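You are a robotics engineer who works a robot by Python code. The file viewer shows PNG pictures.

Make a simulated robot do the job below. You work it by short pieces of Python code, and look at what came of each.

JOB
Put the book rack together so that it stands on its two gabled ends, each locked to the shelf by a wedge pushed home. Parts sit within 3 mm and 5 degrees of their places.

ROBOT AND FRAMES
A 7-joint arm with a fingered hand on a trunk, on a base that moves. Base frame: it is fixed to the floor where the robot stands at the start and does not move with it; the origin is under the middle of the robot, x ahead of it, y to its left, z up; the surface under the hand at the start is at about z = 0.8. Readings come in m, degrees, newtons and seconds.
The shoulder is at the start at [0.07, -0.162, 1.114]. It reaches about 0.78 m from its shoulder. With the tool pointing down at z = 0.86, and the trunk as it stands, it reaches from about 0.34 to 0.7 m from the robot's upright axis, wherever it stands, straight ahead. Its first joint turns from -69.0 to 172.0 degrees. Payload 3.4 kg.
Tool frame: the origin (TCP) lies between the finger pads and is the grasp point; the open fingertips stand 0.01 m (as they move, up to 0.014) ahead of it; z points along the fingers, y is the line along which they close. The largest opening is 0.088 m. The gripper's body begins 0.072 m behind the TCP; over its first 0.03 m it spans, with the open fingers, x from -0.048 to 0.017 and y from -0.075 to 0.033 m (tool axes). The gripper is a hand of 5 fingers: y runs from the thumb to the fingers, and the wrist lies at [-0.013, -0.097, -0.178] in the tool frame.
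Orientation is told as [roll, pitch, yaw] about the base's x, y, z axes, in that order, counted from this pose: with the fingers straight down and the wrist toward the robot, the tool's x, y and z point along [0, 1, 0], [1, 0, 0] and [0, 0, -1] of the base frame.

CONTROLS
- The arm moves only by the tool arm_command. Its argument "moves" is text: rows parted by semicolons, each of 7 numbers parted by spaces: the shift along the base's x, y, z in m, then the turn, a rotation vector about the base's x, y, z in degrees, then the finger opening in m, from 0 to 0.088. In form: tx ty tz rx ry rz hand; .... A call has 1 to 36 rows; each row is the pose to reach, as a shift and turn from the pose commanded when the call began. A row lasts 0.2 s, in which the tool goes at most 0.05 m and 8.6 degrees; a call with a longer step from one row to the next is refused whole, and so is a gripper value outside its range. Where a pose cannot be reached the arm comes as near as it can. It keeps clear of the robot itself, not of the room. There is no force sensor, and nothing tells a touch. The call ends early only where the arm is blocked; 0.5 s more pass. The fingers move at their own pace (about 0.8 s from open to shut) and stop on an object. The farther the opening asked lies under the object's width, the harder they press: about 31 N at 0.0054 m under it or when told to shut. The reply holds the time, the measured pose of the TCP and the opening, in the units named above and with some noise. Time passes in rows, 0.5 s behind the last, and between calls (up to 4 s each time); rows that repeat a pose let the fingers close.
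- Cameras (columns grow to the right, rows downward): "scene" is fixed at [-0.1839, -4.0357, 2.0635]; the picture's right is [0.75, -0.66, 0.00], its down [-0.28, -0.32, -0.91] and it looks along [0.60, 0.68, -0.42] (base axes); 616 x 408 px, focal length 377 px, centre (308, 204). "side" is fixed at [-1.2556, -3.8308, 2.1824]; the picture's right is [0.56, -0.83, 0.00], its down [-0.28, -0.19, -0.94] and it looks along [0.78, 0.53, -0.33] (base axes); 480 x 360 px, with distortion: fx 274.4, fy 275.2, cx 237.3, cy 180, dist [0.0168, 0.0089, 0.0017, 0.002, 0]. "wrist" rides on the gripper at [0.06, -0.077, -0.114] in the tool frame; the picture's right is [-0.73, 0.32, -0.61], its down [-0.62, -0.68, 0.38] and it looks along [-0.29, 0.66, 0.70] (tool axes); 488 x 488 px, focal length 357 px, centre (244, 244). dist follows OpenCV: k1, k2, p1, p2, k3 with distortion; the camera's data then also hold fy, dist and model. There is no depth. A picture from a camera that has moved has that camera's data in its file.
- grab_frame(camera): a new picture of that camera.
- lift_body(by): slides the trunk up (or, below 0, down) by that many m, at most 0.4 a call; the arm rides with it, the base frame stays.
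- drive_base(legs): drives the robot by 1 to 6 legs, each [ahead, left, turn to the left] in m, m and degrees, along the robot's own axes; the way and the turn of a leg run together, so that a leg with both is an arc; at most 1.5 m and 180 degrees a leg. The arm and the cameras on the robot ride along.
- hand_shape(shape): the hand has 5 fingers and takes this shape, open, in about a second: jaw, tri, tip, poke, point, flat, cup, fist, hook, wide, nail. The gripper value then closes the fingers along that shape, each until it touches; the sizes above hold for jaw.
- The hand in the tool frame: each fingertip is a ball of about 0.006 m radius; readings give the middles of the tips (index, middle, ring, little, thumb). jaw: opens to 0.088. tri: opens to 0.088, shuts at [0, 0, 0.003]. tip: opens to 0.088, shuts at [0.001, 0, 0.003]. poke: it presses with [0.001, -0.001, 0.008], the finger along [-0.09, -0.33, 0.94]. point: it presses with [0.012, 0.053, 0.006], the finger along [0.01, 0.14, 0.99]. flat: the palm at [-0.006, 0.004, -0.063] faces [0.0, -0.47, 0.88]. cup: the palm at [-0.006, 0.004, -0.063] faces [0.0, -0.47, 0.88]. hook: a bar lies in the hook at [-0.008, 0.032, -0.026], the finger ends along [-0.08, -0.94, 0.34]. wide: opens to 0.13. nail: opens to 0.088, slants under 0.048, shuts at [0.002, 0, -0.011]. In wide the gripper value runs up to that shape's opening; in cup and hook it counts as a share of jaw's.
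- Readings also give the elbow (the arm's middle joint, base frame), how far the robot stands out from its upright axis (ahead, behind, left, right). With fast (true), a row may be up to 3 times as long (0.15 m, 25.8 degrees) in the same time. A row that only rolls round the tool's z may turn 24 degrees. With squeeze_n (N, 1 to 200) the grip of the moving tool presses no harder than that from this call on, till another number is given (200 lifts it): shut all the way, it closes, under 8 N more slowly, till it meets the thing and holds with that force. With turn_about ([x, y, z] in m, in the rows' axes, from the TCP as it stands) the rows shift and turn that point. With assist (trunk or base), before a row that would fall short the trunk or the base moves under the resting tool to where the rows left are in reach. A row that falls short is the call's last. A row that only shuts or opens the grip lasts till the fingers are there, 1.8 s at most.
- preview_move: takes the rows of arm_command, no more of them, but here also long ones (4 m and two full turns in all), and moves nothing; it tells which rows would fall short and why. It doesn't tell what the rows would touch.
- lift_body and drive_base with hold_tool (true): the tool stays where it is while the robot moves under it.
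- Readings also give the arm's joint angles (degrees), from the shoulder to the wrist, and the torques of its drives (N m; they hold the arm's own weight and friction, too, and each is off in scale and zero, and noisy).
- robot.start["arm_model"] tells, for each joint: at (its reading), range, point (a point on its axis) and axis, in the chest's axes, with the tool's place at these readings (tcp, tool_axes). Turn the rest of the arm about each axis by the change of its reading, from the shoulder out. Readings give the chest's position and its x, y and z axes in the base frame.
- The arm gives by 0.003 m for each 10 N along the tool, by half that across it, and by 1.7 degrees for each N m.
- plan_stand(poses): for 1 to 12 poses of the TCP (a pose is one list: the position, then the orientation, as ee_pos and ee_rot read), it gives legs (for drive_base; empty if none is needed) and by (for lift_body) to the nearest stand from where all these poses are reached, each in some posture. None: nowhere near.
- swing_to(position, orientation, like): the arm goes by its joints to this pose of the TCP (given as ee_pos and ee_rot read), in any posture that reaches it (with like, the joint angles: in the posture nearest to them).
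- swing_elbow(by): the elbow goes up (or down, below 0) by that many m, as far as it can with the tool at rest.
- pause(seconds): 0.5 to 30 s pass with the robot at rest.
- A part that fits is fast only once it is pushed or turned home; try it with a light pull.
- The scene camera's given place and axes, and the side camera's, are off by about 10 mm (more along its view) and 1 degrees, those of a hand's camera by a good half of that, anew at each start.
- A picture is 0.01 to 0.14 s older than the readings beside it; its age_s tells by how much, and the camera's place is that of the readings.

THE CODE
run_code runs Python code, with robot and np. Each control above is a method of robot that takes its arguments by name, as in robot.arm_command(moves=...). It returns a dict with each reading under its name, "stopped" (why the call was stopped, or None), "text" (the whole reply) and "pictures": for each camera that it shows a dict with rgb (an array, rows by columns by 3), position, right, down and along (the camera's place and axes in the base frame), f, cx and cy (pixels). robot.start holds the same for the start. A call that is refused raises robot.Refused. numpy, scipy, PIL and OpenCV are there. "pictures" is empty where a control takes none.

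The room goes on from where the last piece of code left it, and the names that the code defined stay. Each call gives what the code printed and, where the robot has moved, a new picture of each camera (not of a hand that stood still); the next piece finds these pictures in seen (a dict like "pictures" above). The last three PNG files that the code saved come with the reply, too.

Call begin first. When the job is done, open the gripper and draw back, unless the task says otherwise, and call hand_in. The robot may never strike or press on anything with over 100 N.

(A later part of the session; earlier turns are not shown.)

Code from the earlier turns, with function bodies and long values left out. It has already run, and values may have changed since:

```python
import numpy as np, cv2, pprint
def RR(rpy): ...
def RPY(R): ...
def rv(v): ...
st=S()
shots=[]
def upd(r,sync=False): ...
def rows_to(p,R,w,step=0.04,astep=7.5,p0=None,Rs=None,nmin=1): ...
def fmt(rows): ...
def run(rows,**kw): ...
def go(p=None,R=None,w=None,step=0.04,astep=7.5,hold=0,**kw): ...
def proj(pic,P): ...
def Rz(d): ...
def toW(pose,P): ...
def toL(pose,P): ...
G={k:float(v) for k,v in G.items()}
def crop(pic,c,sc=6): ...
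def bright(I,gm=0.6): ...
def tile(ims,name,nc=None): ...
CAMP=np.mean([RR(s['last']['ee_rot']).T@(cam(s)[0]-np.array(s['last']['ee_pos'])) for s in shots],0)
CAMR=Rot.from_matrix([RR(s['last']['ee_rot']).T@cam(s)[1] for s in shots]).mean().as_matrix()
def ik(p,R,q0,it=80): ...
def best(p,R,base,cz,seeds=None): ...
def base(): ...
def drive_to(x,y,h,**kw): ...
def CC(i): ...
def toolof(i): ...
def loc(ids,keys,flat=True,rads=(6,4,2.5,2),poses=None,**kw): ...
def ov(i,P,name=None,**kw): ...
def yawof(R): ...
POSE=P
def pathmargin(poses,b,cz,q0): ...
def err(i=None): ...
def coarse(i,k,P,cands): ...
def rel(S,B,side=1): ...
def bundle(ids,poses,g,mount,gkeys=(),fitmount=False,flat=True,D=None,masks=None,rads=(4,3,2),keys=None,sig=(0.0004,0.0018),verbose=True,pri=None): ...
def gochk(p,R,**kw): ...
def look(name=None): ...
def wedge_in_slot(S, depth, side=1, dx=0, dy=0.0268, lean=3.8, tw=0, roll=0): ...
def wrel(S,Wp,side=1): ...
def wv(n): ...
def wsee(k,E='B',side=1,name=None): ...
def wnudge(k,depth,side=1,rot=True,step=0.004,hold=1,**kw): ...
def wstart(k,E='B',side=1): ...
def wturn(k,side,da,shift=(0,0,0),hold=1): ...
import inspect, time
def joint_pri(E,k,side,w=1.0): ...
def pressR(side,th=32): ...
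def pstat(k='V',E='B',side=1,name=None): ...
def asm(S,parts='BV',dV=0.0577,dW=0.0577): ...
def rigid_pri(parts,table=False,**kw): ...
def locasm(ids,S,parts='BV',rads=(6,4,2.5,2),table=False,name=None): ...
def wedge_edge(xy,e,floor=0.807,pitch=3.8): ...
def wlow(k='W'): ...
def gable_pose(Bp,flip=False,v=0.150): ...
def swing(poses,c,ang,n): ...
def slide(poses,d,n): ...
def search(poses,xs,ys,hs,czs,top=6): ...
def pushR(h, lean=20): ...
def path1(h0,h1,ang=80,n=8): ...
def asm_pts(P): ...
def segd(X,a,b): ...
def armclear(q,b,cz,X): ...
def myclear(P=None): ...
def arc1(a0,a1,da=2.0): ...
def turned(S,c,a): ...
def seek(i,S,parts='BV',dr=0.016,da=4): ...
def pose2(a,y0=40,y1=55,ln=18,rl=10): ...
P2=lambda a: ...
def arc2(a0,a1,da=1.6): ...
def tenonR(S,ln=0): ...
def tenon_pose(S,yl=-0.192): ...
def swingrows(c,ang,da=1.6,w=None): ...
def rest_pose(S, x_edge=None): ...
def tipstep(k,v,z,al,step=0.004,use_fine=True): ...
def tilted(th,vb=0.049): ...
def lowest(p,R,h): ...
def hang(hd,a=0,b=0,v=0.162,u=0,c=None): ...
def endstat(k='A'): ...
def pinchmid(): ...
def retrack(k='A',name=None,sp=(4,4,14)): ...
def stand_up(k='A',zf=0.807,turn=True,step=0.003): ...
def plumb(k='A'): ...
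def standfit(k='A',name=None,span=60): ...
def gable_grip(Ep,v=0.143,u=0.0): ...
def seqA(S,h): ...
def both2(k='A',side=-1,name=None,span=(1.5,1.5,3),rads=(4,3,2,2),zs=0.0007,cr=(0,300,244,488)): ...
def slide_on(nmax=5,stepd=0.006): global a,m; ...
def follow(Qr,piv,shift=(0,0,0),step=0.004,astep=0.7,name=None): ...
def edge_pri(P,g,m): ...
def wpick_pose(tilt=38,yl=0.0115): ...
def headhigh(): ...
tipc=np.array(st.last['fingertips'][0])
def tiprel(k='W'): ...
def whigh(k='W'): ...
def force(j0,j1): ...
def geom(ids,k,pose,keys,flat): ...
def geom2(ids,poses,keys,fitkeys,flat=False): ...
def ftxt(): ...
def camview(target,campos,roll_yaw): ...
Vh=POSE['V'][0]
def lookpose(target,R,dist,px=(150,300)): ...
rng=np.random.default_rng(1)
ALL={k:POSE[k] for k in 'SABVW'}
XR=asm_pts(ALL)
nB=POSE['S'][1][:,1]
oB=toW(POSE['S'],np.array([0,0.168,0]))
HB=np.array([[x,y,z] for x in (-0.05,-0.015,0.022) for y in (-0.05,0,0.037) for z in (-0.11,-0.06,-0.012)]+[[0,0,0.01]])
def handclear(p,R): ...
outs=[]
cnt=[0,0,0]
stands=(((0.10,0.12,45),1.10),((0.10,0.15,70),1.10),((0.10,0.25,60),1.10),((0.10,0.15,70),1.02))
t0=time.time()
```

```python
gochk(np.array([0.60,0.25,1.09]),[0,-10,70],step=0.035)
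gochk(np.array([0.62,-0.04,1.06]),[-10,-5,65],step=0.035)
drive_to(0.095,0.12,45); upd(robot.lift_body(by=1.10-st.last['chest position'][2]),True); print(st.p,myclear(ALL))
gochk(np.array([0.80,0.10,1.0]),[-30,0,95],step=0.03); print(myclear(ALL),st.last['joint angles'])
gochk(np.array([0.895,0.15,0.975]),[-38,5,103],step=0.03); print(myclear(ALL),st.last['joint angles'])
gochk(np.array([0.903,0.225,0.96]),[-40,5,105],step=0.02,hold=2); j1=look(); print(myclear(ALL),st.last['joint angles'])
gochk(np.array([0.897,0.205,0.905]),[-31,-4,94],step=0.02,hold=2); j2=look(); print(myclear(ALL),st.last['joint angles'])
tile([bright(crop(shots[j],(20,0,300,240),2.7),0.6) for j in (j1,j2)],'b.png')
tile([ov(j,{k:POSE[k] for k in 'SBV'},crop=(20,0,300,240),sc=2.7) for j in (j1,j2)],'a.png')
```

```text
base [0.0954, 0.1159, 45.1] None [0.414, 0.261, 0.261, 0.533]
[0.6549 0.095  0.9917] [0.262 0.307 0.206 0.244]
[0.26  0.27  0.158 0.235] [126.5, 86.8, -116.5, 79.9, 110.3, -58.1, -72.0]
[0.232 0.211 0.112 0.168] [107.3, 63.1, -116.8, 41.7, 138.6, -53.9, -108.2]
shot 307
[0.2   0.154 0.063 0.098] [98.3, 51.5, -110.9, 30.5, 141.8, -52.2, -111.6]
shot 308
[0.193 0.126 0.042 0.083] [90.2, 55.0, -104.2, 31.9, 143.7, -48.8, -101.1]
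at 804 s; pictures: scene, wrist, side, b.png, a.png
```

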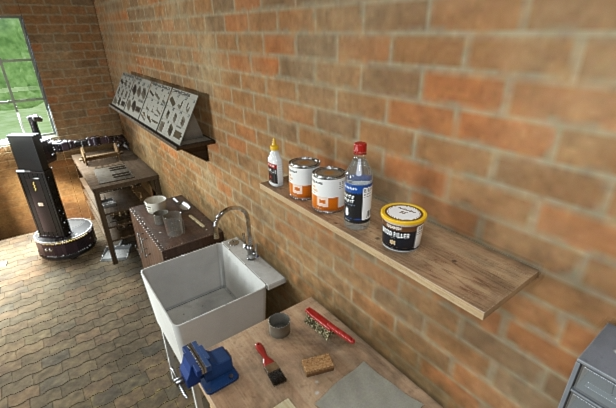

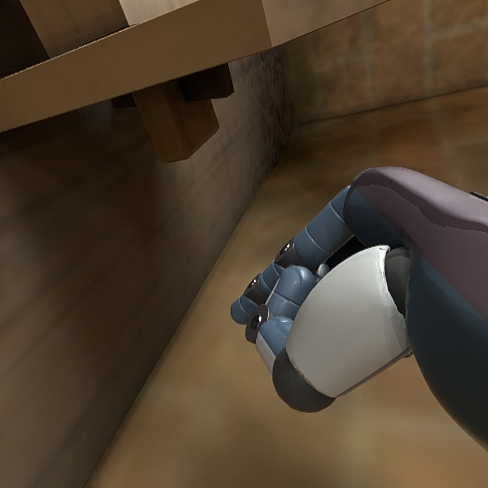

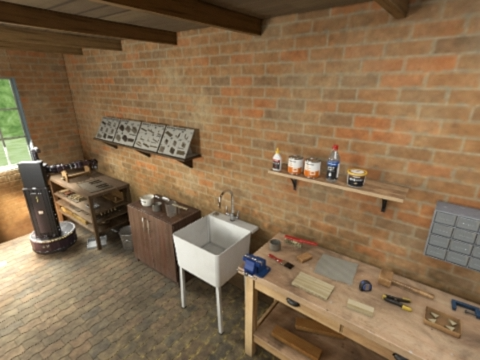

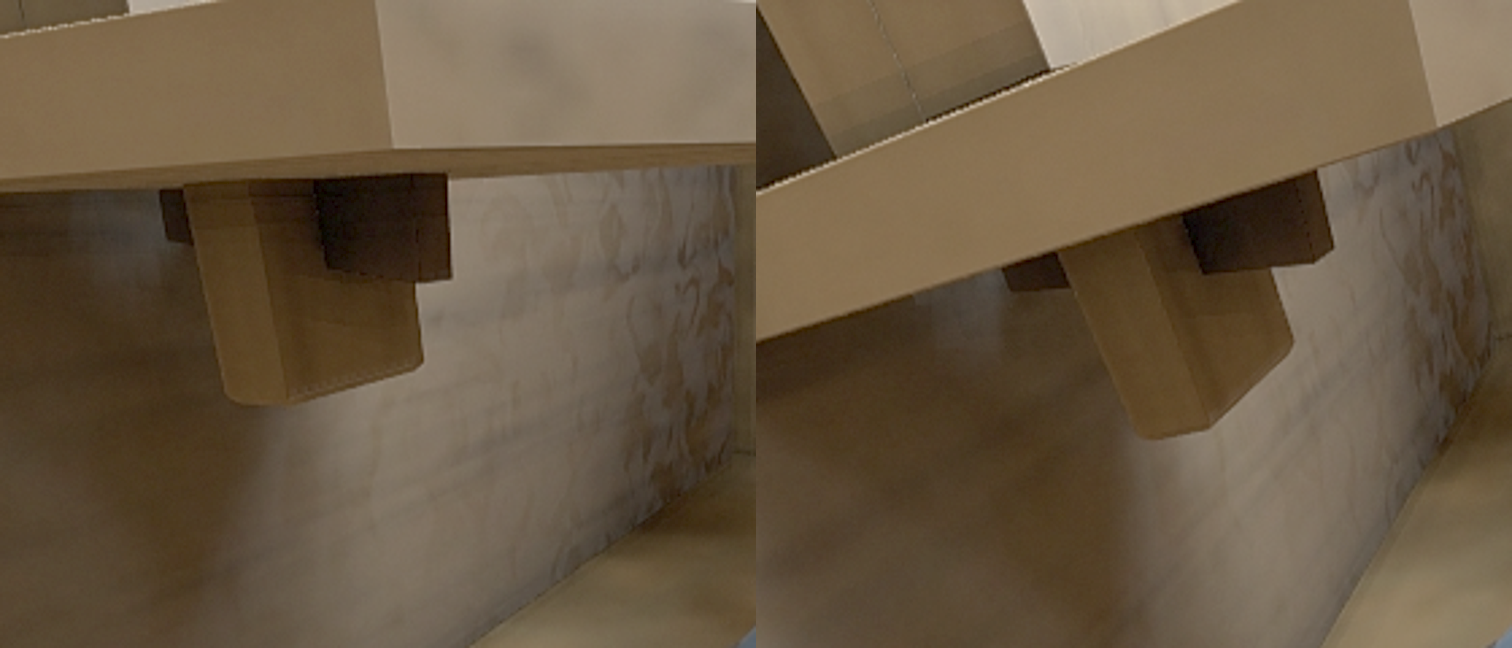

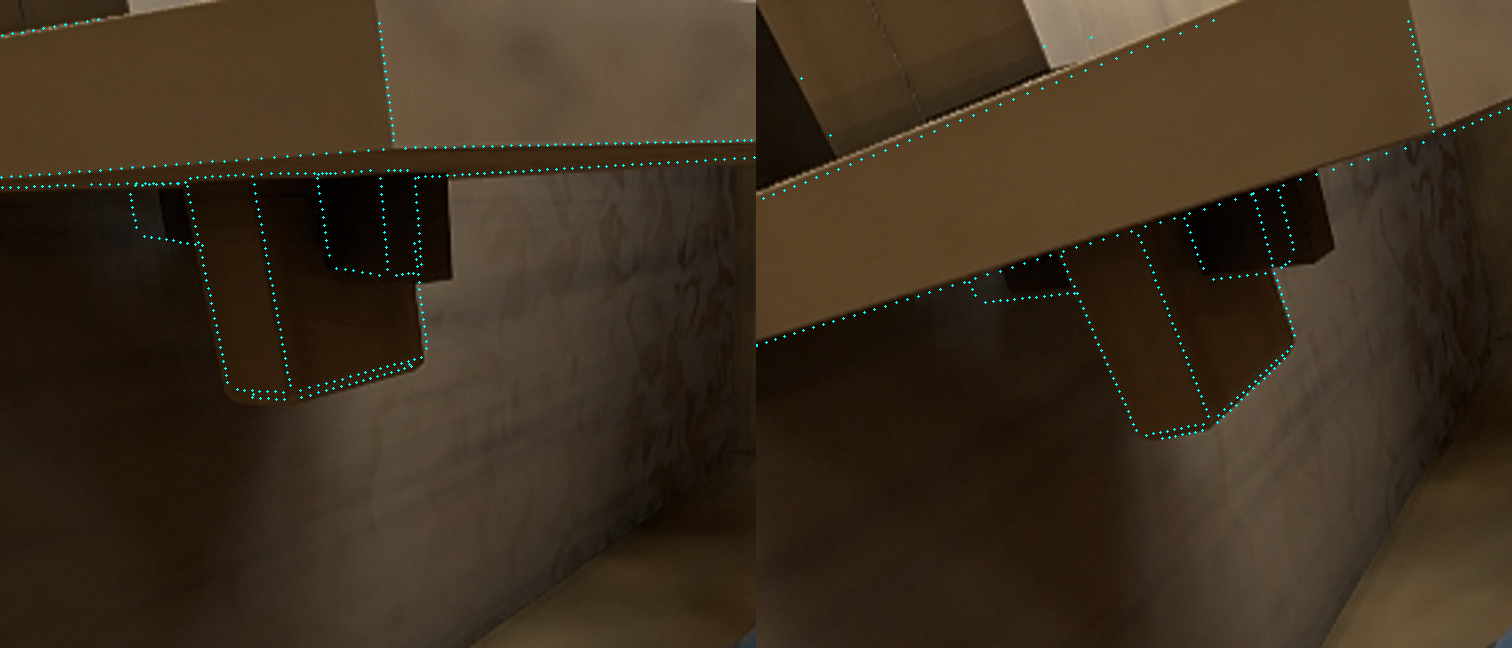

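```python
S0=POSE['S']; P=asm(S0,'BV',dV=0.050)
P['V'],s=coarse(j1,'V',P,[wedge_in_slot(S0,d,1,dy=0.0238) for d in np.arange(0.044,0.058,0.0005)])
P=loc([j1,j2],['S','B','V'],flat=('S',),rads=(6,4,2.5,1.5,1.5),poses=P,pri=joint_pri('B','V',1,0.5)); 
rel(P['S'],P['B'],1); wrel(P['S'],P['V'],1); print(bundle.rms,bundle.n)
PB=P
tile([ov(j,P,crop=(20,0,300,240),sc=2.7) for j in (j1,j2)],'a.png')
# when did it rise? earlier pictures that show the wedge
for j in (158,159,181,187,207,208,269,271,272,273):
    c=CC(j); print(j,shots[j]['last']['time'])
tile([bright(crop(shots[159],(60,280,160,380),7),0.8),bright(crop(shots[269],(20,0,170,75),5),0.5)],'b.png')
```

```text
S [0.6397 0.3095 0.8466] [ -0.    -0.   -93.56]
B [0.7986 0.2992 0.8017] [ 90.2   -0.16 -93.47]
V [0.8176 0.2966 0.89  ] [-87.84   3.65  -3.92]
  mouth: side 0.24 gap 0.05 up 0.10 mm | lean 0.20 roll -0.15 yaw 0.09
  tip: side -1.01 out 23.79 depth 47.86 | head: side 1.80 out 28.44 high 25.44 | lean 3.64 roll 2.18 twist -0.43
0.32140114072903947 605
158 400.2
159 401.8
181 485.0
187 511.9
207 564.8
208 576.5
269 715.9
271 721.9
272 730.9
273 737.1
at 804 s; pictures: a.png, b.png
```

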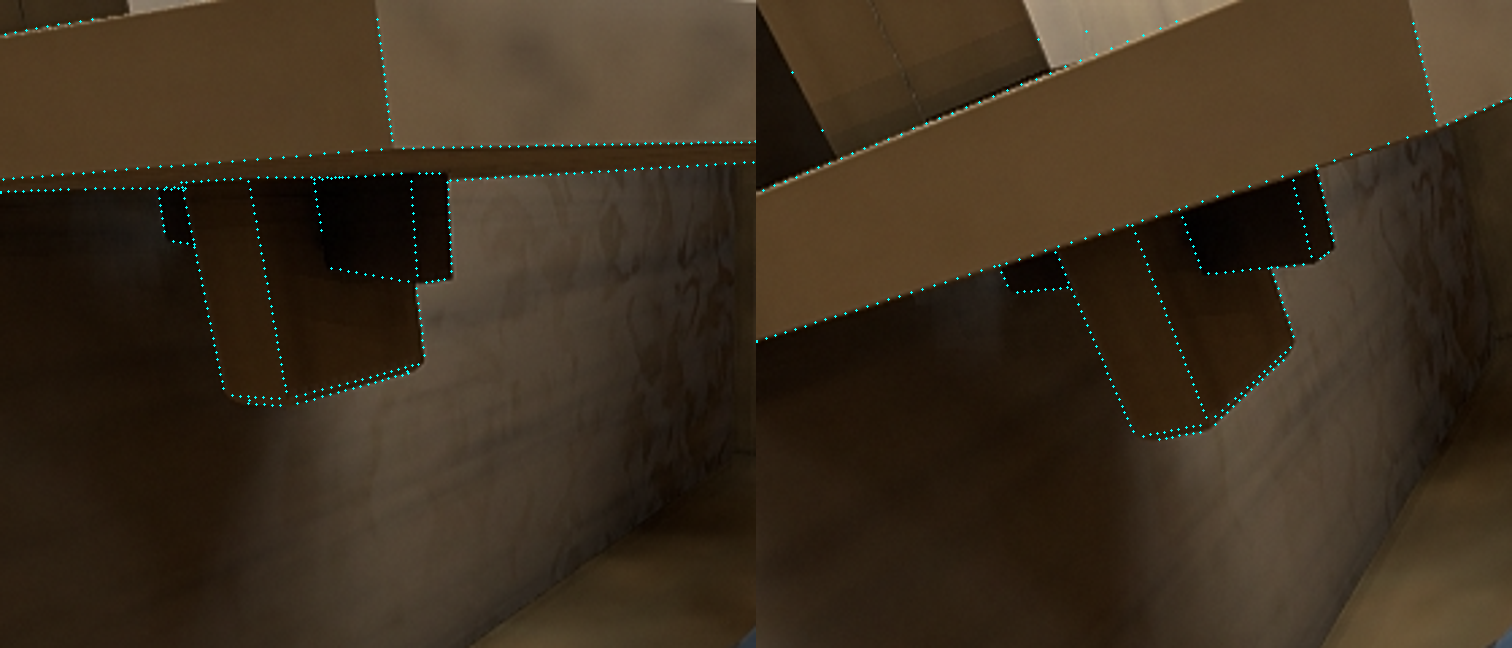

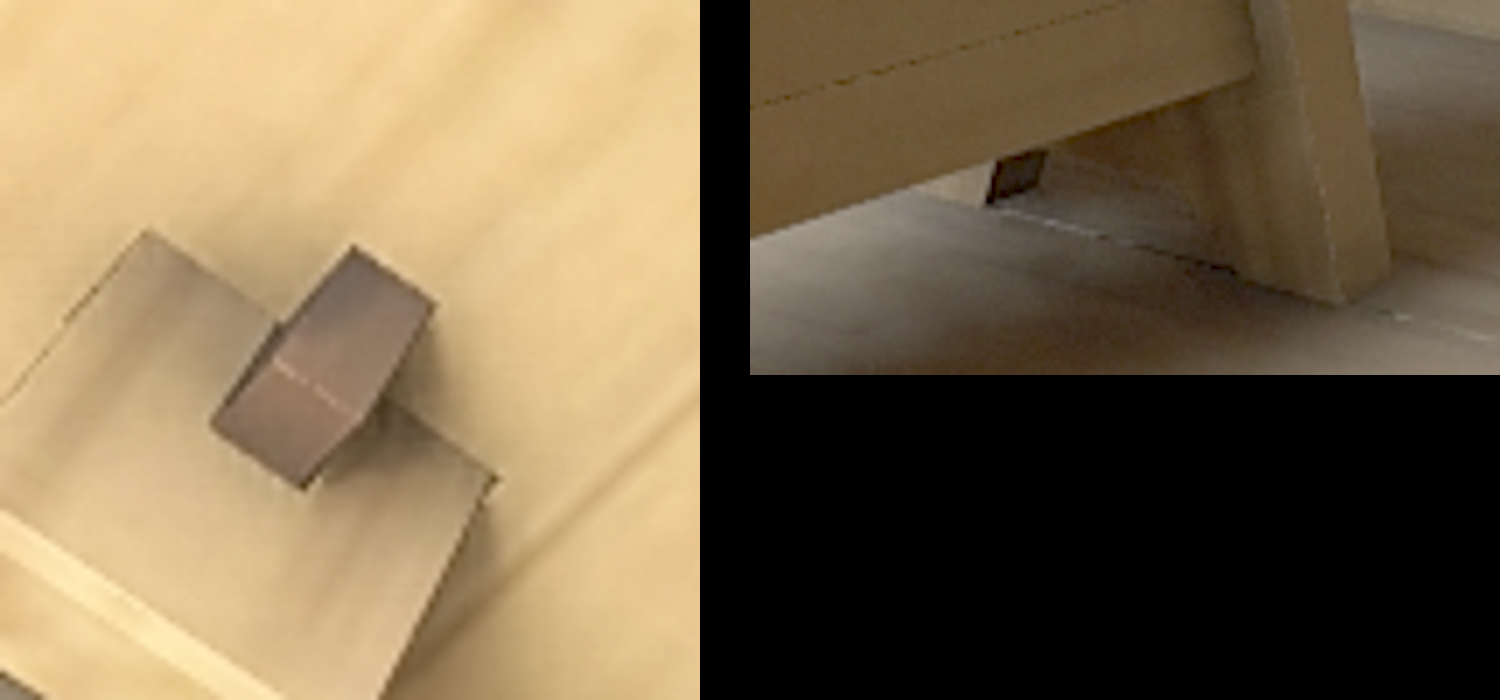

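```python
POSE.update(PB); ALL={k:POSE[k] for k in 'SABVW'}; XR=asm_pts(ALL)
def sidepressR(S,lean=14,pitch=19,yaw=0):
    o=S[1][:,1]; s=-S[1][:,0]; u=np.array([0,0,1.])        # o: outward at End B, s: across the shelf, away from the lip
    R=np.c_[-o,s,-u]
    return rv(s*lean)@Rz(yaw)@rv(o*pitch)@R
S=POSE['S']; Rt=sidepressR(S); print(np.linalg.det(Rt),RPY(Rt),Rt.round(2))
hv=POSE['V'][0]
for ln,pt,yw in ((14,19,0),(14,30,0),(16,10,0),(10,30,8)):
    Rt=sidepressR(S,ln,pt,yw); ps=[(hv+S[1][:,1]*0.002+[0,0,d]-Rt@tipc,Rt) for d in (0.04,0.006,-0.012)]
    for bb,cz in (((0.102,0.15,66),1.05),((0.102,0.15,66),1.12),((0.105,0.2,66),1.08),((0.10,0.1,55),1.08)):
        q,e,m_=ik(Rz(bb[2]).T@(ps[0][0]-[bb[0],bb[1],cz]),Rz(bb[2]).T@Rt,[80,70,-80,40,120,-55,-90])
        m_,qs=pathmargin(ps,bb,cz,q); print((ln,pt,yw),bb,cz,round(m_),qs[-1],armclear(qs[-1],bb,cz,XR))
```

```text
0.9999999958383089 [ 14.773  -18.4123  81.6798] [[-0.97  0.14 -0.21]
 [ 0.06  0.94  0.34]
 [ 0.24  0.32 -0.92]]
(14, 19, 0) (0.102, 0.15, 66) 1.05 -77 [ 75.  73. -36.  20. 106. -81. -65.] [0.09  0.096 0.03  0.056]
(14, 19, 0) (0.102, 0.15, 66) 1.12 -39 [ 72.  66. -25.   4.  99. -81. -79.] [0.126 0.095 0.021 0.052]
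(14, 19, 0) (0.105, 0.2, 66) 1.08 -86 [ 66.  77. -37.  16. 117. -81. -73.] [0.087 0.096 0.035 0.054]
(14, 19, 0) (0.1, 0.1, 55) 1.08 -19 [ 84.  50. -42.   8. 103. -81. -70.] [0.138 0.103 0.015 0.068]
(14, 30, 0) (0.102, 0.15, 66) 1.05 -51 [ 69.  73. -35.  14. 122. -81. -72.] [0.085 0.083 0.027 0.043]
(14, 30, 0) (0.102, 0.15, 66) 1.12 -42 [ 50.  70. -13.  14. 117. -81. -78.] [0.121 0.094 0.024 0.054]
(14, 30, 0) (0.105, 0.2, 66) 1.08 -71 [ 53.  77. -21.  13. 124. -81. -78.] [0.084 0.091 0.038 0.048]
(14, 30, 0) (0.1, 0.1, 55) 1.08 -13 [ 79.  51. -27.   6. 104. -81. -75.] [0.138 0.094 0.017 0.059]
(16, 10, 0) (0.102, 0.15, 66) 1.05 -98 [ 82.  69. -26.  19.  82. -81. -63.] [0.089 0.106 0.042 0.06 ]
(16, 10, 0) (0.102, 0.15, 66) 1.12 -58 [ 78.  65. -28.   6.  89. -81. -75.] [0.131 0.107 0.028 0.062]
(16, 10, 0) (0.105, 0.2, 66) 1.08 -108 [ 74.  74. -24.  16.  87. -81. -69.] [0.09  0.108 0.049 0.061]
(16, 10, 0) (0.1, 0.1, 55) 1.08 -33 [ 87.  48. -55.   8. 106. -81. -65.] [0.134 0.1   0.004 0.066]
(10, 30, 8) (0.102, 0.15, 66) 1.05 -95 [ 65.  72. -17.  17. 108. -81. -76.] [0.085 0.085 0.031 0.041]
(10, 30, 8) (0.102, 0.15, 66) 1.12 -76 [ 50.  69.  -9.  16. 113. -81. -83.] [0.118 0.089 0.02  0.046]
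(10, 30, 8) (0.105, 0.2, 66) 1.08 -107 [ 48.  77. -13.  17. 121. -81. -82.] [0.083 0.091 0.036 0.045]
(10, 30, 8) (0.1, 0.1, 55) 1.08 -27 [ 80.  50. -30.   6. 107. -81. -82.] [0.135 0.089 0.013 0.052]
at 804 s; pictures: none, as the robot has not moved
```

```python
cB=toW(POSE['B'],np.zeros(3))*[1,1,0]; S=POSE['S']
for th in (-20,-30,-40):
    Sn=turned(S,cB,th); Pn=asm(Sn,'ABVW',dV=0.048,dW=0.0515); Xn=asm_pts(Pn)
    for ln,pt in ((16,19),(18,25)):
        Rt=sidepressR(Sn,ln,pt); ps=[(Pn['V'][0]+Sn[1][:,1]*0.002+[0,0,d]-Rt@tipc,Rt) for d in (0.04,0.006,-0.012)]
        out=[]
        for bb,cz in (((0.10,0.12,45),1.10),((0.10,0.12,45),1.17),((0.105,0.2,45),1.12),((0.105,0.2,60),1.12),((0.10,0.05,40),1.12)):
            q,e,m_=ik(Rz(bb[2]).T@(ps[0][0]-[bb[0],bb[1],cz]),Rz(bb[2]).T@Rt,[80,60,-90,50,100,-45,-50])
            m_,qs=pathmargin(ps,bb,cz,q); out.append((round(m_),bb,cz,qs[-1],armclear(qs[-1],bb,cz,Xn)))
        out.sort(key=lambda a:-a[0]); print(th,(ln,pt),out[0],'| here',[o[0] for o in out if o[1]==(0.10,0.12,45)])
    Sk=POSE['S']; POSE['S']=Sn; Rw_=pressR(-1,30); POSE['S']=Sk; out=[]
    for yw in (0,12):
      Rw2=Rz(yw)@Rw_; ps=[(Pn['W'][0]+[0,0,d]-Rw2@tipc,Rw2) for d in (0.04,0.006,-0.012)]
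      for bb,cz in (((-0.05,0.46,0),1.12),((-0.05,0.46,-15),1.12),((0.0,0.46,-15),1.12),((-0.08,0.40,0),1.12),((-0.05,0.46,0),1.05)):
        q,e,m_=ik(Rz(bb[2]).T@(ps[0][0]-[bb[0],bb[1],cz]),Rz(bb[2]).T@Rw2,[100,-5,-125,95,34,-75,130])
        m_,qs=pathmargin(ps,bb,cz,q); out.append((round(m_),yw,bb,cz,qs[-1]))
    out.sort(key=lambda a:-a[0]); print('   W at',Pn['W'][0].round(3),out[0])
```

```text
-20 (16, 19) (19, (0.1, 0.12, 45), 1.1, array([ 59.,  48., -33.,  39., 102., -61., -46.]), array([0.223, 0.067, 0.005, 0.023])) | here [19, 12]
-20 (18, 25) (21, (0.1, 0.12, 45), 1.1, array([ 53.,  47., -22.,  42., 101., -60., -47.]), array([0.228, 0.068, 0.005, 0.024])) | here [21, 19]
   W at [0.489 0.434 0.886] (-2, 0, (0.0, 0.46, -15), 1.12, array([ 123.,  -21., -135.,  112.,   55.,  -81.,  153.]))
-30 (16, 19) (32, (0.1, 0.05, 40), 1.12, array([ 61.,  34., -35.,  39.,  86., -48., -30.]), array([0.256, 0.069, 0.009, 0.023])) | here [31, 30]
-30 (18, 25) (36, (0.1, 0.05, 40), 1.12, array([ 55.,  33., -26.,  44.,  85., -45., -32.]), array([0.262, 0.063, 0.003, 0.021])) | here [33, 32]
   W at [0.517 0.486 0.886] (0, 0, (-0.05, 0.46, 0), 1.05, array([ 119.,  -16., -141.,   91.,   71.,  -81.,  142.]))
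-40 (16, 19) (46, (0.1, 0.12, 45), 1.17, array([ 39.,  52., -32.,  62.,  85., -35., -13.]), array([ 0.279,  0.062, -0.001,  0.022])) | here [46, 42]
-40 (18, 25) (51, (0.1, 0.12, 45), 1.1, array([ 43.,  62., -39.,  72.,  87., -29.,  -0.]), array([0.294, 0.072, 0.011, 0.024])) | here [51, 51]
   W at [0.554 0.532 0.886] (-3, 12, (-0.05, 0.46, 0), 1.05, array([ 118.,  -18., -135.,   75.,   72.,  -81.,  125.]))
at 804 s; pictures: none, as the robot has not moved
```

```python
gochk(np.array([0.885,0.13,0.97]),[-35,0,98],step=0.03)
gochk(np.array([0.72,0.08,1.0]),[-20,-5,80],step=0.035)
gochk(np.array([0.62,0.08,1.0]),[-15,-10,65],step=0.035)
drive_to(-0.03,0.11,30); print(st.p,RPY(st.R))
upd(robot.pause(seconds=30))
Wh=POSE['W'][0]
for e_,px in (([-25,-20,65],(150,330)),([-35,-25,75],(140,320))):
    p_,R_=lookpose(Wh+[0,0,-0.02],RR(e_),0.22,px); print(p_.round(3),(p_+R_@CAMP).round(3),round(handclear(p_,R_),3),robot.preview_move(moves=fmt(rows_to(p_,R_,st.w,step=0.06,astep=10)))['text'][:60])
```

```text
base [-0.0295, 0.1131, 29.2] None [0.373, 0.261, 0.261, 0.514]
[ 0.4623 -0.0676  1.0003] [-15.2 -10.5  49.4]
[0.421 0.3   0.937] [0.287 0.254 0.984] 0.005 would fall short: row 3, 4, 5, 6, 7 (row 3: joint 4 at its e
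[0.416 0.288 0.932] [0.282 0.227 0.953] 0.02 would fall short: row 2, 3, 4, 5, 6, 7 (row 2: joint 4 at it
at 841 s; pictures: scene, wrist, side
```

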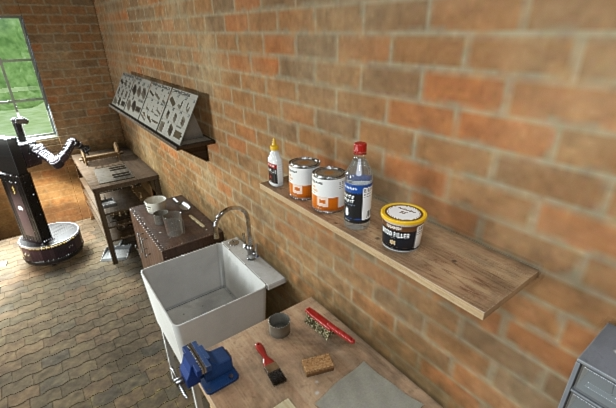

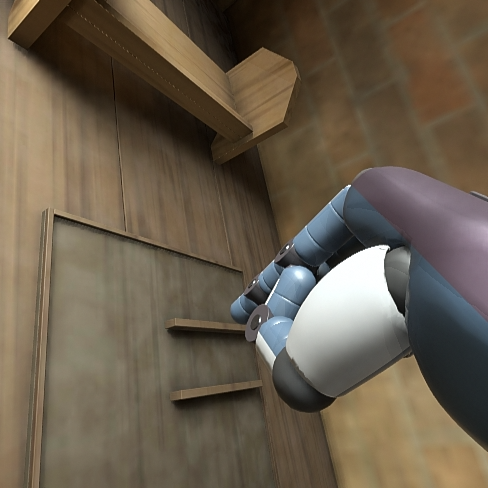

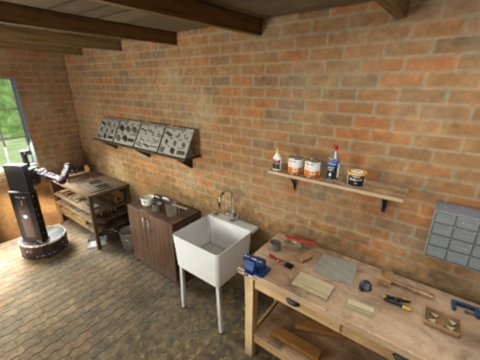

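```python
drive_to(-0.07,0.15,0); print(st.p)
gochk(np.array([0.48,0.05,1.0]),[-15,-15,62],step=0.035)
ids=[]
for e_,px,dist in (([-20,-20,70],(130,130),0.23),([-10,-20,55],(110,200),0.24)):
    p_,R_=lookpose(Wh+[0,0,-0.02],RR(e_),dist,px); print(p_.round(3),(p_+R_@CAMP).round(3),round(handclear(p_,R_),3))
    if handclear(p_,R_)>0.02 and robot.preview_move(moves=fmt(rows_to(p_,R_,st.w,step=0.06,astep=10)))['text'].startswith('every'):
        go(p_,R_,step=0.025,hold=2); ids.append(look())
def jointfit(ids,E,k,side,name=None):
    S0=POSE['S']; d0=(G['wL']*0.998-((POSE[k][0]-S0[0])[2]-G['sT'])); P=asm(S0,E+k,dV=d0,dW=d0)
    P[k],s=coarse(ids[0],k,P,[wedge_in_slot(S0,d,side,dy=0.0238) for d in np.arange(d0-0.007,d0+0.007,0.0005)])
    P=loc(ids,['S',E,k],flat=('S',),rads=(6,4,2.5,1.5,1.5),poses=P,pri=joint_pri(E,k,side,0.7))
    rel(P['S'],P[E],side); wrel(P['S'],P[k],side); print('rms %.2f n %d t %.0f'%(bundle.rms,bundle.n,st.last['time'])); POSE.update(P)
    if name:
        u=proj(CC(ids[-1]),P[k][0][None]-[0,0,0.02])[0]; x0=int(np.clip(u[0]-100,0,288)); y0=int(np.clip(u[1]-100,0,288)); cr=(x0,y0,x0+200,y0+200)
        tile([bright(crop(shots[ids[-1]],cr,3.7),0.7),ov(ids[-1],P,crop=cr,sc=3.7)],name)
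    return P
if ids: jointfit(ids,'A','W',-1,'a.png')
```

```text
base [-0.0699, 0.152, 0.4] None [0.373, 0.261, 0.261, 0.514]
[ 0.2748 -0.246   0.9994]
[0.488 0.197 0.907] [0.364 0.134 0.962] 0.012
[0.456 0.213 0.933] [0.331 0.17  1.002] 0.016
at 847 s; pictures: scene, wrist, side
```

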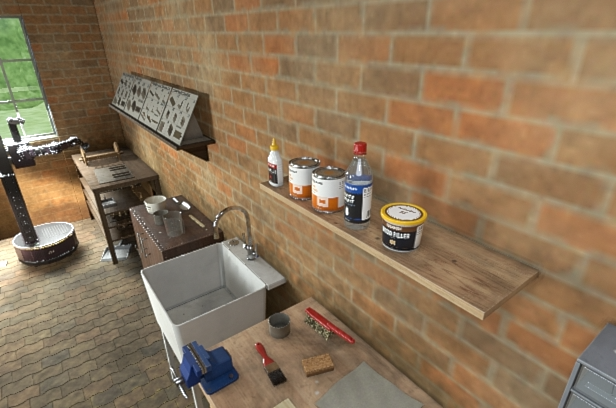

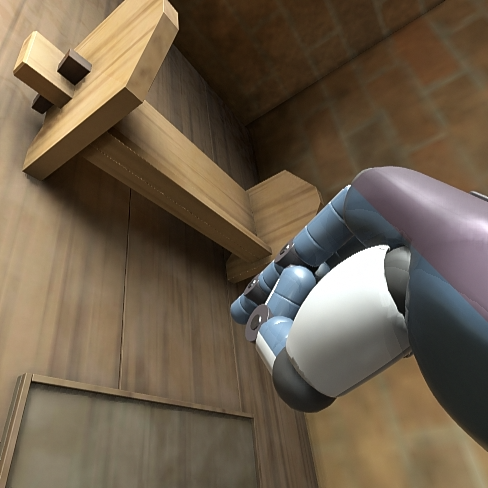

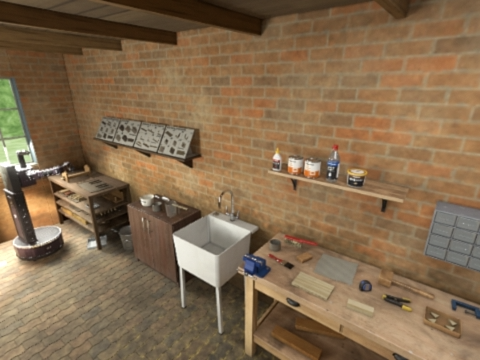

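```python
ids=[look()]
p_,R_=lookpose(Wh+[0,0,-0.02],RR([-18,-18,68]),0.27,(130,120)); print(p_,handclear(p_,R_))
if handclear(p_,R_)>0.03: gochk(p_,R_,step=0.025,hold=2); ids.append(look())
jointfit(ids,'A','W',-1,'a.png'); VIEW_W=(st.p.copy(),st.R.copy())
```

```text
shot 309
[0.4744 0.1622 0.9234] 0.04240201779768599
shot 310
S [0.6403 0.3103 0.8456] [  0.01   0.01 -93.41]
A [0.4815 0.3196 0.801 ] [90.03  0.14 86.7 ]
W [0.4621 0.3204 0.8853] [-90.53   3.83 176.26]
  mouth: side -0.07 gap 0.04 up 0.36 mm | lean 0.03 roll 0.15 yaw 0.11
  tip: side 0.13 out 23.49 depth 51.61 | head: side -0.51 out 28.40 high 21.72 | lean 3.83 roll -0.51 twist -0.31
rms 0.27 n 1088 t 848
at 848 s; pictures: scene, wrist, side, a.png
```

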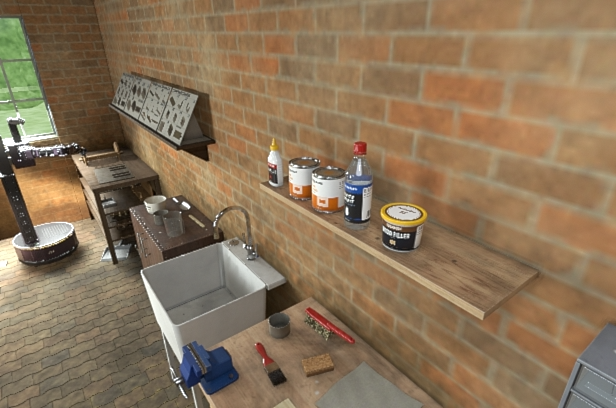

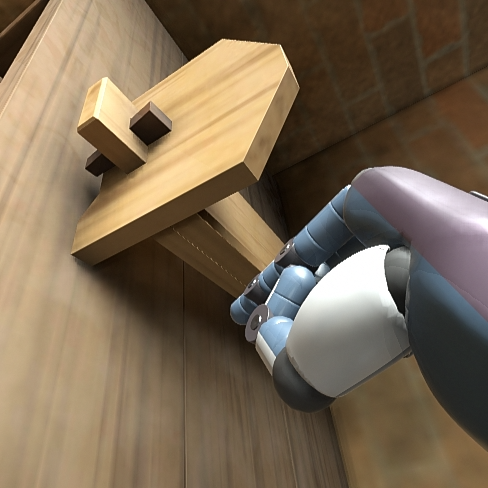

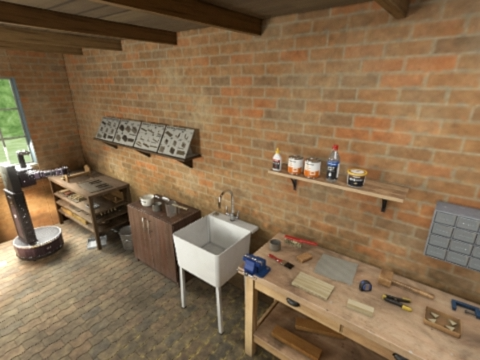

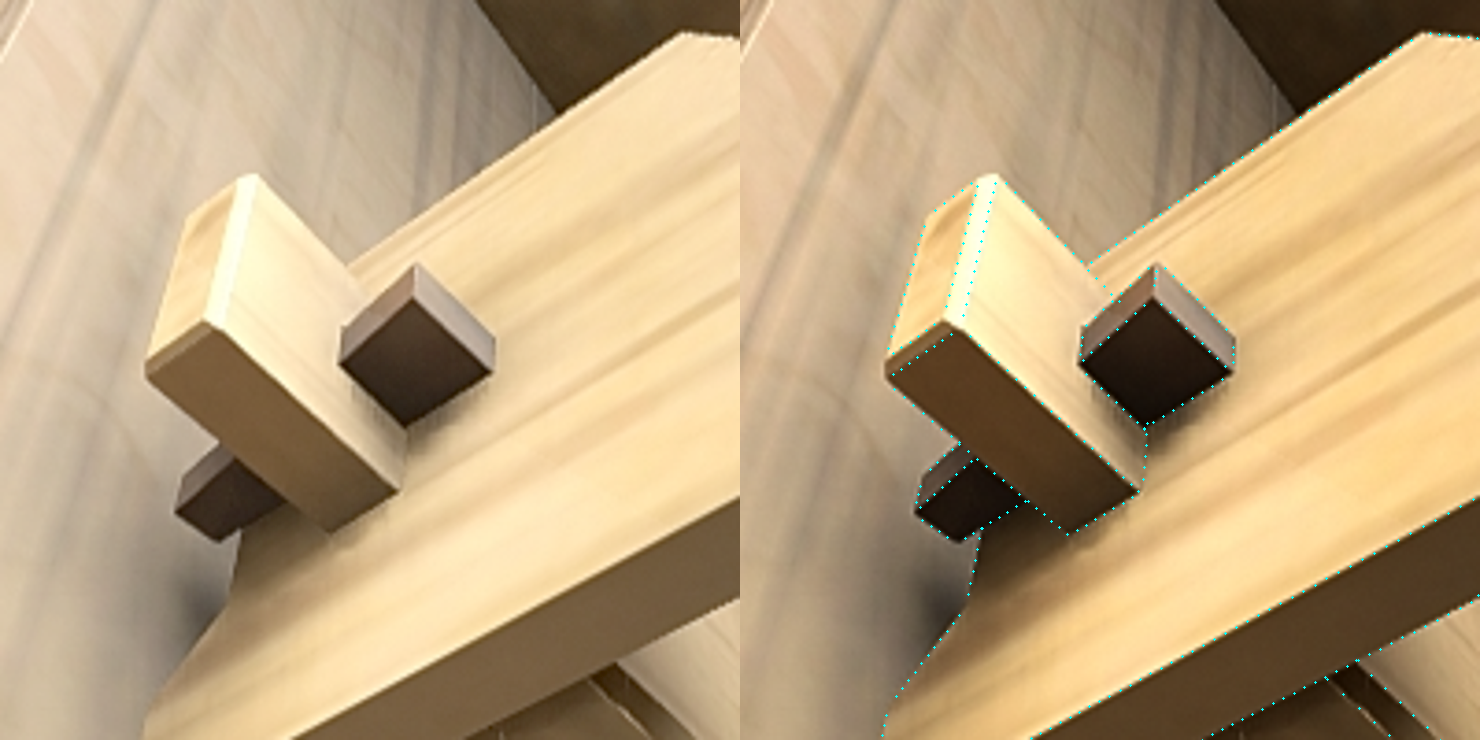

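```python
S=POSE['S']; POSE.update(asm(S,'BV',dV=0.0479)); ALL={k:POSE[k] for k in 'SABVW'}; XR=asm_pts(ALL)
c4=toW(POSE['B'],np.zeros(3))*[1,1,0]; f4=toW(S,np.array([0.0715,-0.075,0.027])); h4=yawof(S[1])+180; print(c4,f4,h4)
def P4(a):
    R=rv((Rz(h4+a+90)@[1,0,0])*-16)@RR([0,0,72+a*0.8]); return c4+Rz(a)@(f4-c4)-R@tipc,R
def arc4(a0,a1,da=1.2): return [P4(a)+(st.w,) for a in np.linspace(a0,a1,int(np.ceil(abs(a1-a0)/da))+1)[1:]]
p_,R_=P4(0); dp=Rz(h4)@[1,0,0]; print(p_,RPY(R_),R_[:,2])
gochk(np.array([0.56,0.13,0.93]),R_,step=0.03); gochk(p_-dp*0.02,R_,step=0.02,hold=1); print(myclear(ALL),st.last['joint angles'])
print(robot.preview_move(moves=fmt(arc4(0,-22,3)))['text'][:60])
go(p_,R_,step=0.004)
for a0,a1 in ((0,-10),(-10,-22)):
    r=run(arc4(a0,a1)+arc4(a1+0.05,a1)); i=look()
    P=locasm([i],seek(i,turned(POSE['S'],c4,a1-a0),parts='AB'),parts='AB',table=True,name='a.png'); POSE.update(P); cl=myclear(P); print(cl,err()[0],st.last['joint torques'][:4])
    print('finger on shelf',toL(P['S'],toolof(i)[0]+toolof(i)[1]@np.array(st.last['fingertips'][0])))
    if r['stopped'] or cl.min()<0.005: break
```

```text
[0.7992 0.3009 0.    ] [0.5611 0.2434 0.8726] 86.59360353170277
[0.563  0.2411 0.8739] [  4.1324 -15.4706  71.4384] [ 0.0164  0.2752 -0.9613]
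[0.273 0.13  0.044 0.074] [82.9, 10.0, -90.2, 42.6, 131.0, -49.8, -56.8]
every row is in reach
fingertips at the last pose, as now be
shot 311
S [0.6433 0.3421 0.8451] [  -0.19    0.01 -101.03]
A [0.4871 0.3727 0.8008] [89.87  0.14 79.08]
B [0.7994 0.3122 0.7996] [  89.82   -0.08 -101.04]
rms 0.52 n 314
[0.303 0.115 0.035 0.058] [-0.001  -0.0005 -0.0012] [16.97, -1.81, 4.79, 0.42]
finger on shelf [ 0.0733 -0.0767  0.0248]
shot 312
S [0.6533 0.3737 0.8457] [   0.21   -0.02 -111.97]
A [0.5058 0.4332 0.8004] [89.75  0.15 68.13]
B [0.801  0.3138 0.8013] [  90.2     0.01 -111.88]
rms 0.39 n 338
[0.333 0.114 0.034 0.057] [-0.0006 -0.0003  0.0003] [16.77, -0.73, 4.64, -1.19]
finger on shelf [ 0.0732 -0.0753  0.0265]
at 858 s; pictures: scene, wrist, side, a.png
```

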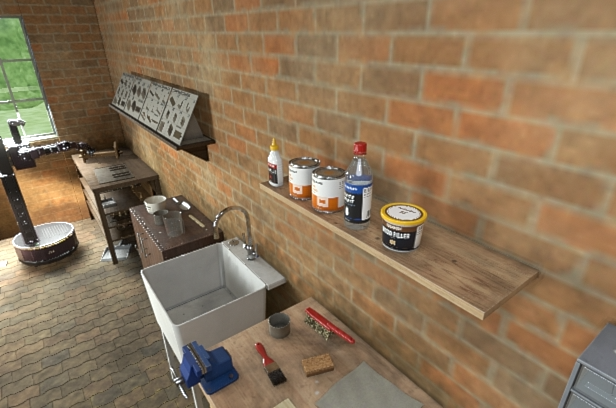

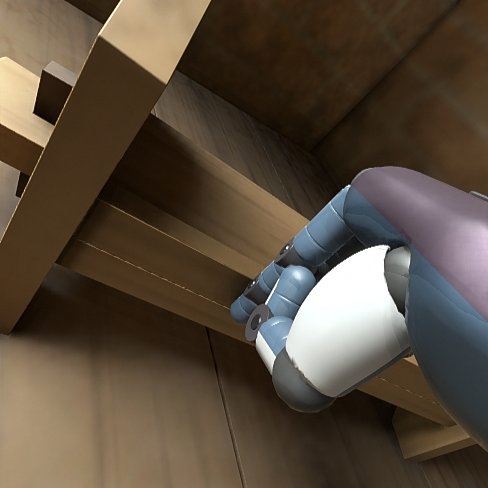

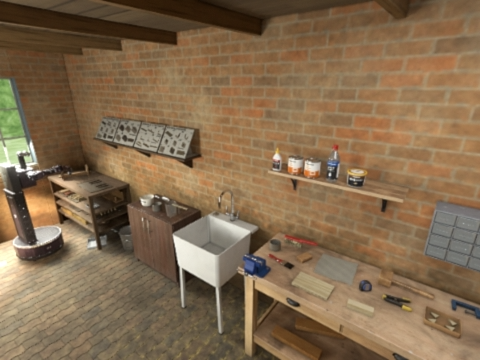

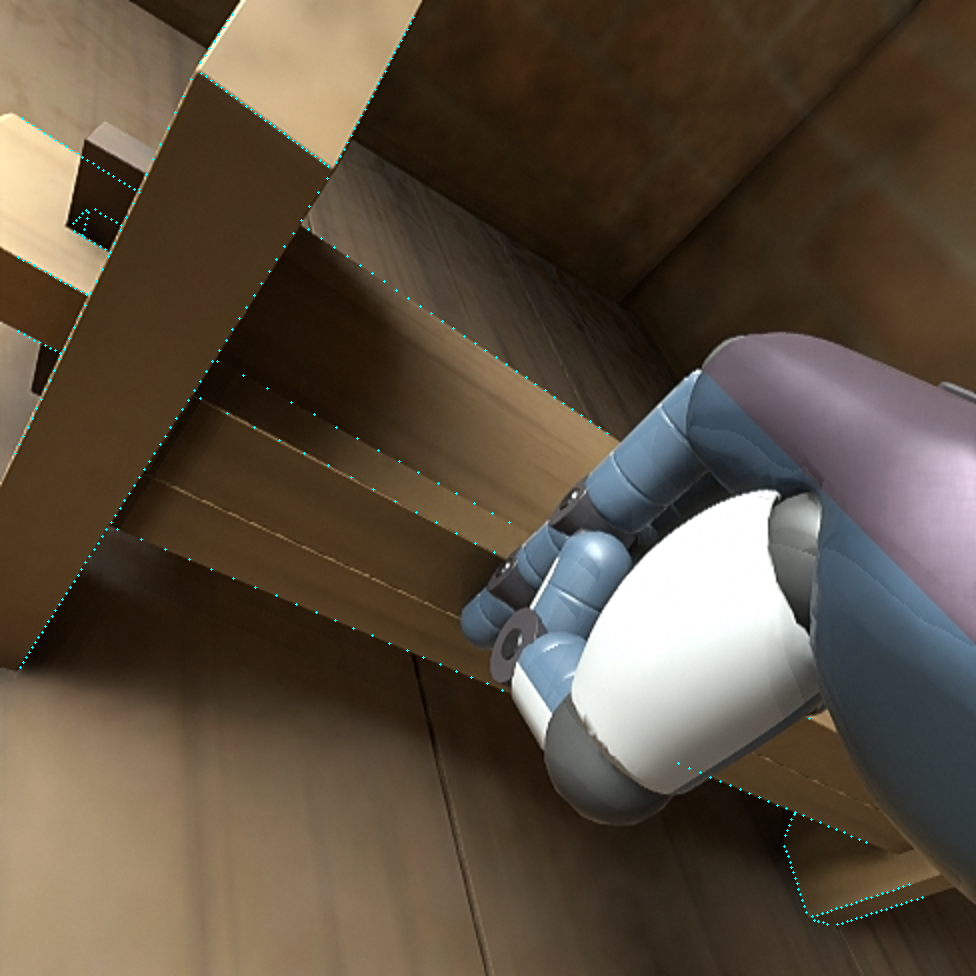

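```python
import inspect
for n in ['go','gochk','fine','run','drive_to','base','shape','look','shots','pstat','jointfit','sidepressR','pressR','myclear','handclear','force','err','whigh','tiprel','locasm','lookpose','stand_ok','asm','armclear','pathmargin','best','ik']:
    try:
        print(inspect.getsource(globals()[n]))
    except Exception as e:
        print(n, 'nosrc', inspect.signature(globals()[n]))
print(st.p, RPY(st.R))
```

```text
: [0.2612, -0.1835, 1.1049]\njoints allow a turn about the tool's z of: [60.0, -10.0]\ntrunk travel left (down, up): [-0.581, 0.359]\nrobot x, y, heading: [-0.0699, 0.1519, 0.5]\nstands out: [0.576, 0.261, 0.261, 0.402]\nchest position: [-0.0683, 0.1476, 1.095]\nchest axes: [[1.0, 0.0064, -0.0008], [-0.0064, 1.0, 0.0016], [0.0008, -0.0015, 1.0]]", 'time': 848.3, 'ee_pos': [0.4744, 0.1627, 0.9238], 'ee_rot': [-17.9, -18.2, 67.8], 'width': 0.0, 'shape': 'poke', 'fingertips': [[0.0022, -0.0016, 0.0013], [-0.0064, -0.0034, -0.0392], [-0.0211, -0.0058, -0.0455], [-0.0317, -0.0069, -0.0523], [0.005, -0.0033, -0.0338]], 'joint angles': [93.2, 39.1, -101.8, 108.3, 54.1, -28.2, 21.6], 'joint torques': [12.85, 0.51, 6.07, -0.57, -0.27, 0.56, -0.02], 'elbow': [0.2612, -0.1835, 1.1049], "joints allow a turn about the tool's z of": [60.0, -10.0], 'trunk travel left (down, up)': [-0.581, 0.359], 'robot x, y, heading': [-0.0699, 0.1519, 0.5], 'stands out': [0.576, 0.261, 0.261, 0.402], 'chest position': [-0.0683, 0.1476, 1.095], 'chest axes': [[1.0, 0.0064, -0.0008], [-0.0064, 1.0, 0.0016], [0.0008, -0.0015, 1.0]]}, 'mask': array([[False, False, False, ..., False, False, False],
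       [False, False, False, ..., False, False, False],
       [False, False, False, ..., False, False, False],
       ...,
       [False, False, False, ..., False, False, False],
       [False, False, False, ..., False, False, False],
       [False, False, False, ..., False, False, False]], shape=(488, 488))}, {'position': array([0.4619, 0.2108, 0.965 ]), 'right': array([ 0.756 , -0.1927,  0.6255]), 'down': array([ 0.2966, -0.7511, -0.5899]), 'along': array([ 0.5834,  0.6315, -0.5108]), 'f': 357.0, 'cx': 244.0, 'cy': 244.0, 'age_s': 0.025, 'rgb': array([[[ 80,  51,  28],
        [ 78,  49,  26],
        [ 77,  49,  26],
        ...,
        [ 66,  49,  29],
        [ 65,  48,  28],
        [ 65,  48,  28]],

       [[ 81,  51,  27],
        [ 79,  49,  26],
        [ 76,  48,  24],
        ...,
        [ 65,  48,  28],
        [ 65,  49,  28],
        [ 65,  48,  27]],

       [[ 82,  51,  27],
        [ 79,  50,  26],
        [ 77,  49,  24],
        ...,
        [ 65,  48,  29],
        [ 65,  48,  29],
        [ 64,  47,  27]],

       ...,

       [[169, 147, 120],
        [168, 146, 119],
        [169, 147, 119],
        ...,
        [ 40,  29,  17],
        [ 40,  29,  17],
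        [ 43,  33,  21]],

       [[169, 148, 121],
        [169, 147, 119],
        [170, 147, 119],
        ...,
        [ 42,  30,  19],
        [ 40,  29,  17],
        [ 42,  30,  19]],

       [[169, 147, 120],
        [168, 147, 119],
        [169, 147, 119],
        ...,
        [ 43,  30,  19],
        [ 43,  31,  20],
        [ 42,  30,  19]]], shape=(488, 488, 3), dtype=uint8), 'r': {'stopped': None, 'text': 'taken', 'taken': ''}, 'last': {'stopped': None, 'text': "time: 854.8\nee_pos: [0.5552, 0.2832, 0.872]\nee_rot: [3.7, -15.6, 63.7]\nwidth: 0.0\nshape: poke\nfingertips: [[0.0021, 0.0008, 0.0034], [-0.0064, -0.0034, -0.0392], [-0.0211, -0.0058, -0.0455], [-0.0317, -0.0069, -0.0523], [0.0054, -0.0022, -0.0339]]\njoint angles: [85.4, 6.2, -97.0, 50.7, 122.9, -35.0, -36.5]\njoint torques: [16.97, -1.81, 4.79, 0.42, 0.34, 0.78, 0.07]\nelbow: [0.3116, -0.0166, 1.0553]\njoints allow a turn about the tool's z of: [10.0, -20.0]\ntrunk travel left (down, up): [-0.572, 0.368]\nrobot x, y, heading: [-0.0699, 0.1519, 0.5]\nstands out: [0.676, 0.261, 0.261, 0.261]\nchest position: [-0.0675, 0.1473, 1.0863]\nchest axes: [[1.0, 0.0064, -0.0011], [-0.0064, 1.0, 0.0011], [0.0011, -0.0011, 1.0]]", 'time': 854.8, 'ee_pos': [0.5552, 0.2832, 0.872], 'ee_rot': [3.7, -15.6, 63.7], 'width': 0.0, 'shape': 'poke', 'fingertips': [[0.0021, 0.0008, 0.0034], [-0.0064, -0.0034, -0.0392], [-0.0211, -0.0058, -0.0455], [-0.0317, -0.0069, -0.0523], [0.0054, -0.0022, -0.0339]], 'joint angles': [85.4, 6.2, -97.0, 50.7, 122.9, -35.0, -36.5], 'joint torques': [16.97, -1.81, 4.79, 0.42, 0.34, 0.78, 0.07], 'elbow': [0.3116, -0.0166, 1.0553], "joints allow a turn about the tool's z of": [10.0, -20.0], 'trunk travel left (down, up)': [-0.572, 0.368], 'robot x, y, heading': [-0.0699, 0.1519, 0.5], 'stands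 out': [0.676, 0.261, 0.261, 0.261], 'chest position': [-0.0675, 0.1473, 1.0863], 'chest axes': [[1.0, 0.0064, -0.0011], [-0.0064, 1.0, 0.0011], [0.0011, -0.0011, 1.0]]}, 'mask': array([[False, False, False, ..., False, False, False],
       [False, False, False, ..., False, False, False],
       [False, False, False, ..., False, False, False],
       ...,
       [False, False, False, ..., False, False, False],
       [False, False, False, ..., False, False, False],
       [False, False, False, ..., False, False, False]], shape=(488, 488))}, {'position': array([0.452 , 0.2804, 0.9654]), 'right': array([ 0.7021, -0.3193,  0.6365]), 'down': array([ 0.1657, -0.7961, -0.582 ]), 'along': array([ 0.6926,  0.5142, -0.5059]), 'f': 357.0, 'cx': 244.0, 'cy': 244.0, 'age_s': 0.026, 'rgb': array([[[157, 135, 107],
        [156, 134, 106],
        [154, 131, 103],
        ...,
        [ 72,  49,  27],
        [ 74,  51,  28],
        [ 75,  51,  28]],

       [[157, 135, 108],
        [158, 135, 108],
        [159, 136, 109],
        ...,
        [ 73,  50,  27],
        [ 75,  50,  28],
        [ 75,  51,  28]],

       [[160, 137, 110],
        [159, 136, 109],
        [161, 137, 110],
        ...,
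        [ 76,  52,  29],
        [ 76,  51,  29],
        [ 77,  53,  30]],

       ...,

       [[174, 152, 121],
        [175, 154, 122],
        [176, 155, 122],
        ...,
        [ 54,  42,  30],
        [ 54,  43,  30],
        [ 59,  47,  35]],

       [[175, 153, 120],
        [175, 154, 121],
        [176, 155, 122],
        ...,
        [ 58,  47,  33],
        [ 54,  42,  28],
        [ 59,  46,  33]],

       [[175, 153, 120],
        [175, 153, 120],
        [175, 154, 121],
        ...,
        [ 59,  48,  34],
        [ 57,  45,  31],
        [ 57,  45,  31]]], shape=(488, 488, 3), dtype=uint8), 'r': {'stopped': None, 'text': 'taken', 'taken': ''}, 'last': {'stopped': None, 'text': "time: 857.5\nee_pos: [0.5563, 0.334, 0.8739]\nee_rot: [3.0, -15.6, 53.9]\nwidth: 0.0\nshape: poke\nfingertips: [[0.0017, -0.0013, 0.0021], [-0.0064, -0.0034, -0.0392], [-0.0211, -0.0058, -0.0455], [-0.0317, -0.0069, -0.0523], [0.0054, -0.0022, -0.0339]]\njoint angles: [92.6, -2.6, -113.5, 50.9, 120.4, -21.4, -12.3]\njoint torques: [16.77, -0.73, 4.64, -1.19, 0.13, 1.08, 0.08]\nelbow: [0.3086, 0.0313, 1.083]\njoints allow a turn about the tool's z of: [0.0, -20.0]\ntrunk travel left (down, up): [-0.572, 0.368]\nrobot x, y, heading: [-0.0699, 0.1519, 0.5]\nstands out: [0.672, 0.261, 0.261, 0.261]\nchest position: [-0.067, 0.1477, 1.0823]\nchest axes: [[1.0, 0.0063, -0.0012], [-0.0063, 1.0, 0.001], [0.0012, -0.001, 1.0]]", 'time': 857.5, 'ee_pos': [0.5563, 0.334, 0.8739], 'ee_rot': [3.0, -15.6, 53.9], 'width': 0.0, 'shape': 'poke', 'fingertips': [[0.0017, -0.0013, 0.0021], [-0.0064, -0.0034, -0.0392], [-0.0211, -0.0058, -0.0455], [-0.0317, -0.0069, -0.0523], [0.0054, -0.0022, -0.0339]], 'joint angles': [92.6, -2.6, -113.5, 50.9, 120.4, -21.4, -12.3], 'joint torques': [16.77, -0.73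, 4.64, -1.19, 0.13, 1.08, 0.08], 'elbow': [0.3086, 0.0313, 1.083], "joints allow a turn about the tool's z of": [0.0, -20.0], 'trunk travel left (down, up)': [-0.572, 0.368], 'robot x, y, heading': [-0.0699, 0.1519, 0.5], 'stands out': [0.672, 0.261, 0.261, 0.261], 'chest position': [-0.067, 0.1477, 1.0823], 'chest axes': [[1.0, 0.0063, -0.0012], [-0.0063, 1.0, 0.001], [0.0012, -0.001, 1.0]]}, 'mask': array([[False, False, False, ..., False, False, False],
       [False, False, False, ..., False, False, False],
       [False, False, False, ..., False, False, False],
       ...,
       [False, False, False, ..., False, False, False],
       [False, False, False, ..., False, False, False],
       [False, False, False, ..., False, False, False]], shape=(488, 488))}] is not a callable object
at 858 s; pictures: none, as the robot has not moved
```

```python
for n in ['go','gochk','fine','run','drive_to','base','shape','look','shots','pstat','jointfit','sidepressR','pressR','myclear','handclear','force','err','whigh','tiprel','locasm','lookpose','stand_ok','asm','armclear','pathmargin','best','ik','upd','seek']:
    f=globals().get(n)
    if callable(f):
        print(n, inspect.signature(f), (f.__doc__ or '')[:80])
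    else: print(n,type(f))
print(st.p, RPY(st.R), len(shots))
```

```text
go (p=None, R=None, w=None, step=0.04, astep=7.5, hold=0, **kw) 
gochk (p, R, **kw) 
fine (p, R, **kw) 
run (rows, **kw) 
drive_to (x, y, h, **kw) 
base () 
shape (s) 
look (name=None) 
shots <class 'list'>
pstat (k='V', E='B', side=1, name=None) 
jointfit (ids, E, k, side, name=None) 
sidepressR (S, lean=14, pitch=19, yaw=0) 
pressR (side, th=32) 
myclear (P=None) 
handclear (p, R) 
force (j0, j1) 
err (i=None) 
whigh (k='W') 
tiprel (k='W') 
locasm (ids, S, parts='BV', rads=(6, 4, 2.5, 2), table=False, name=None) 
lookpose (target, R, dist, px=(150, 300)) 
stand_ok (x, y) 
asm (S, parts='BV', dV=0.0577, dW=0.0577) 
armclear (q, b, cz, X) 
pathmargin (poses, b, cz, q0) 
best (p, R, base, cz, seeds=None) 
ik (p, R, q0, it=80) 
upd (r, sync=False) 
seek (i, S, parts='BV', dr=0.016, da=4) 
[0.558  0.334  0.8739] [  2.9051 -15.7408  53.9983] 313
at 858 s; pictures: none, as the robot has not moved
```

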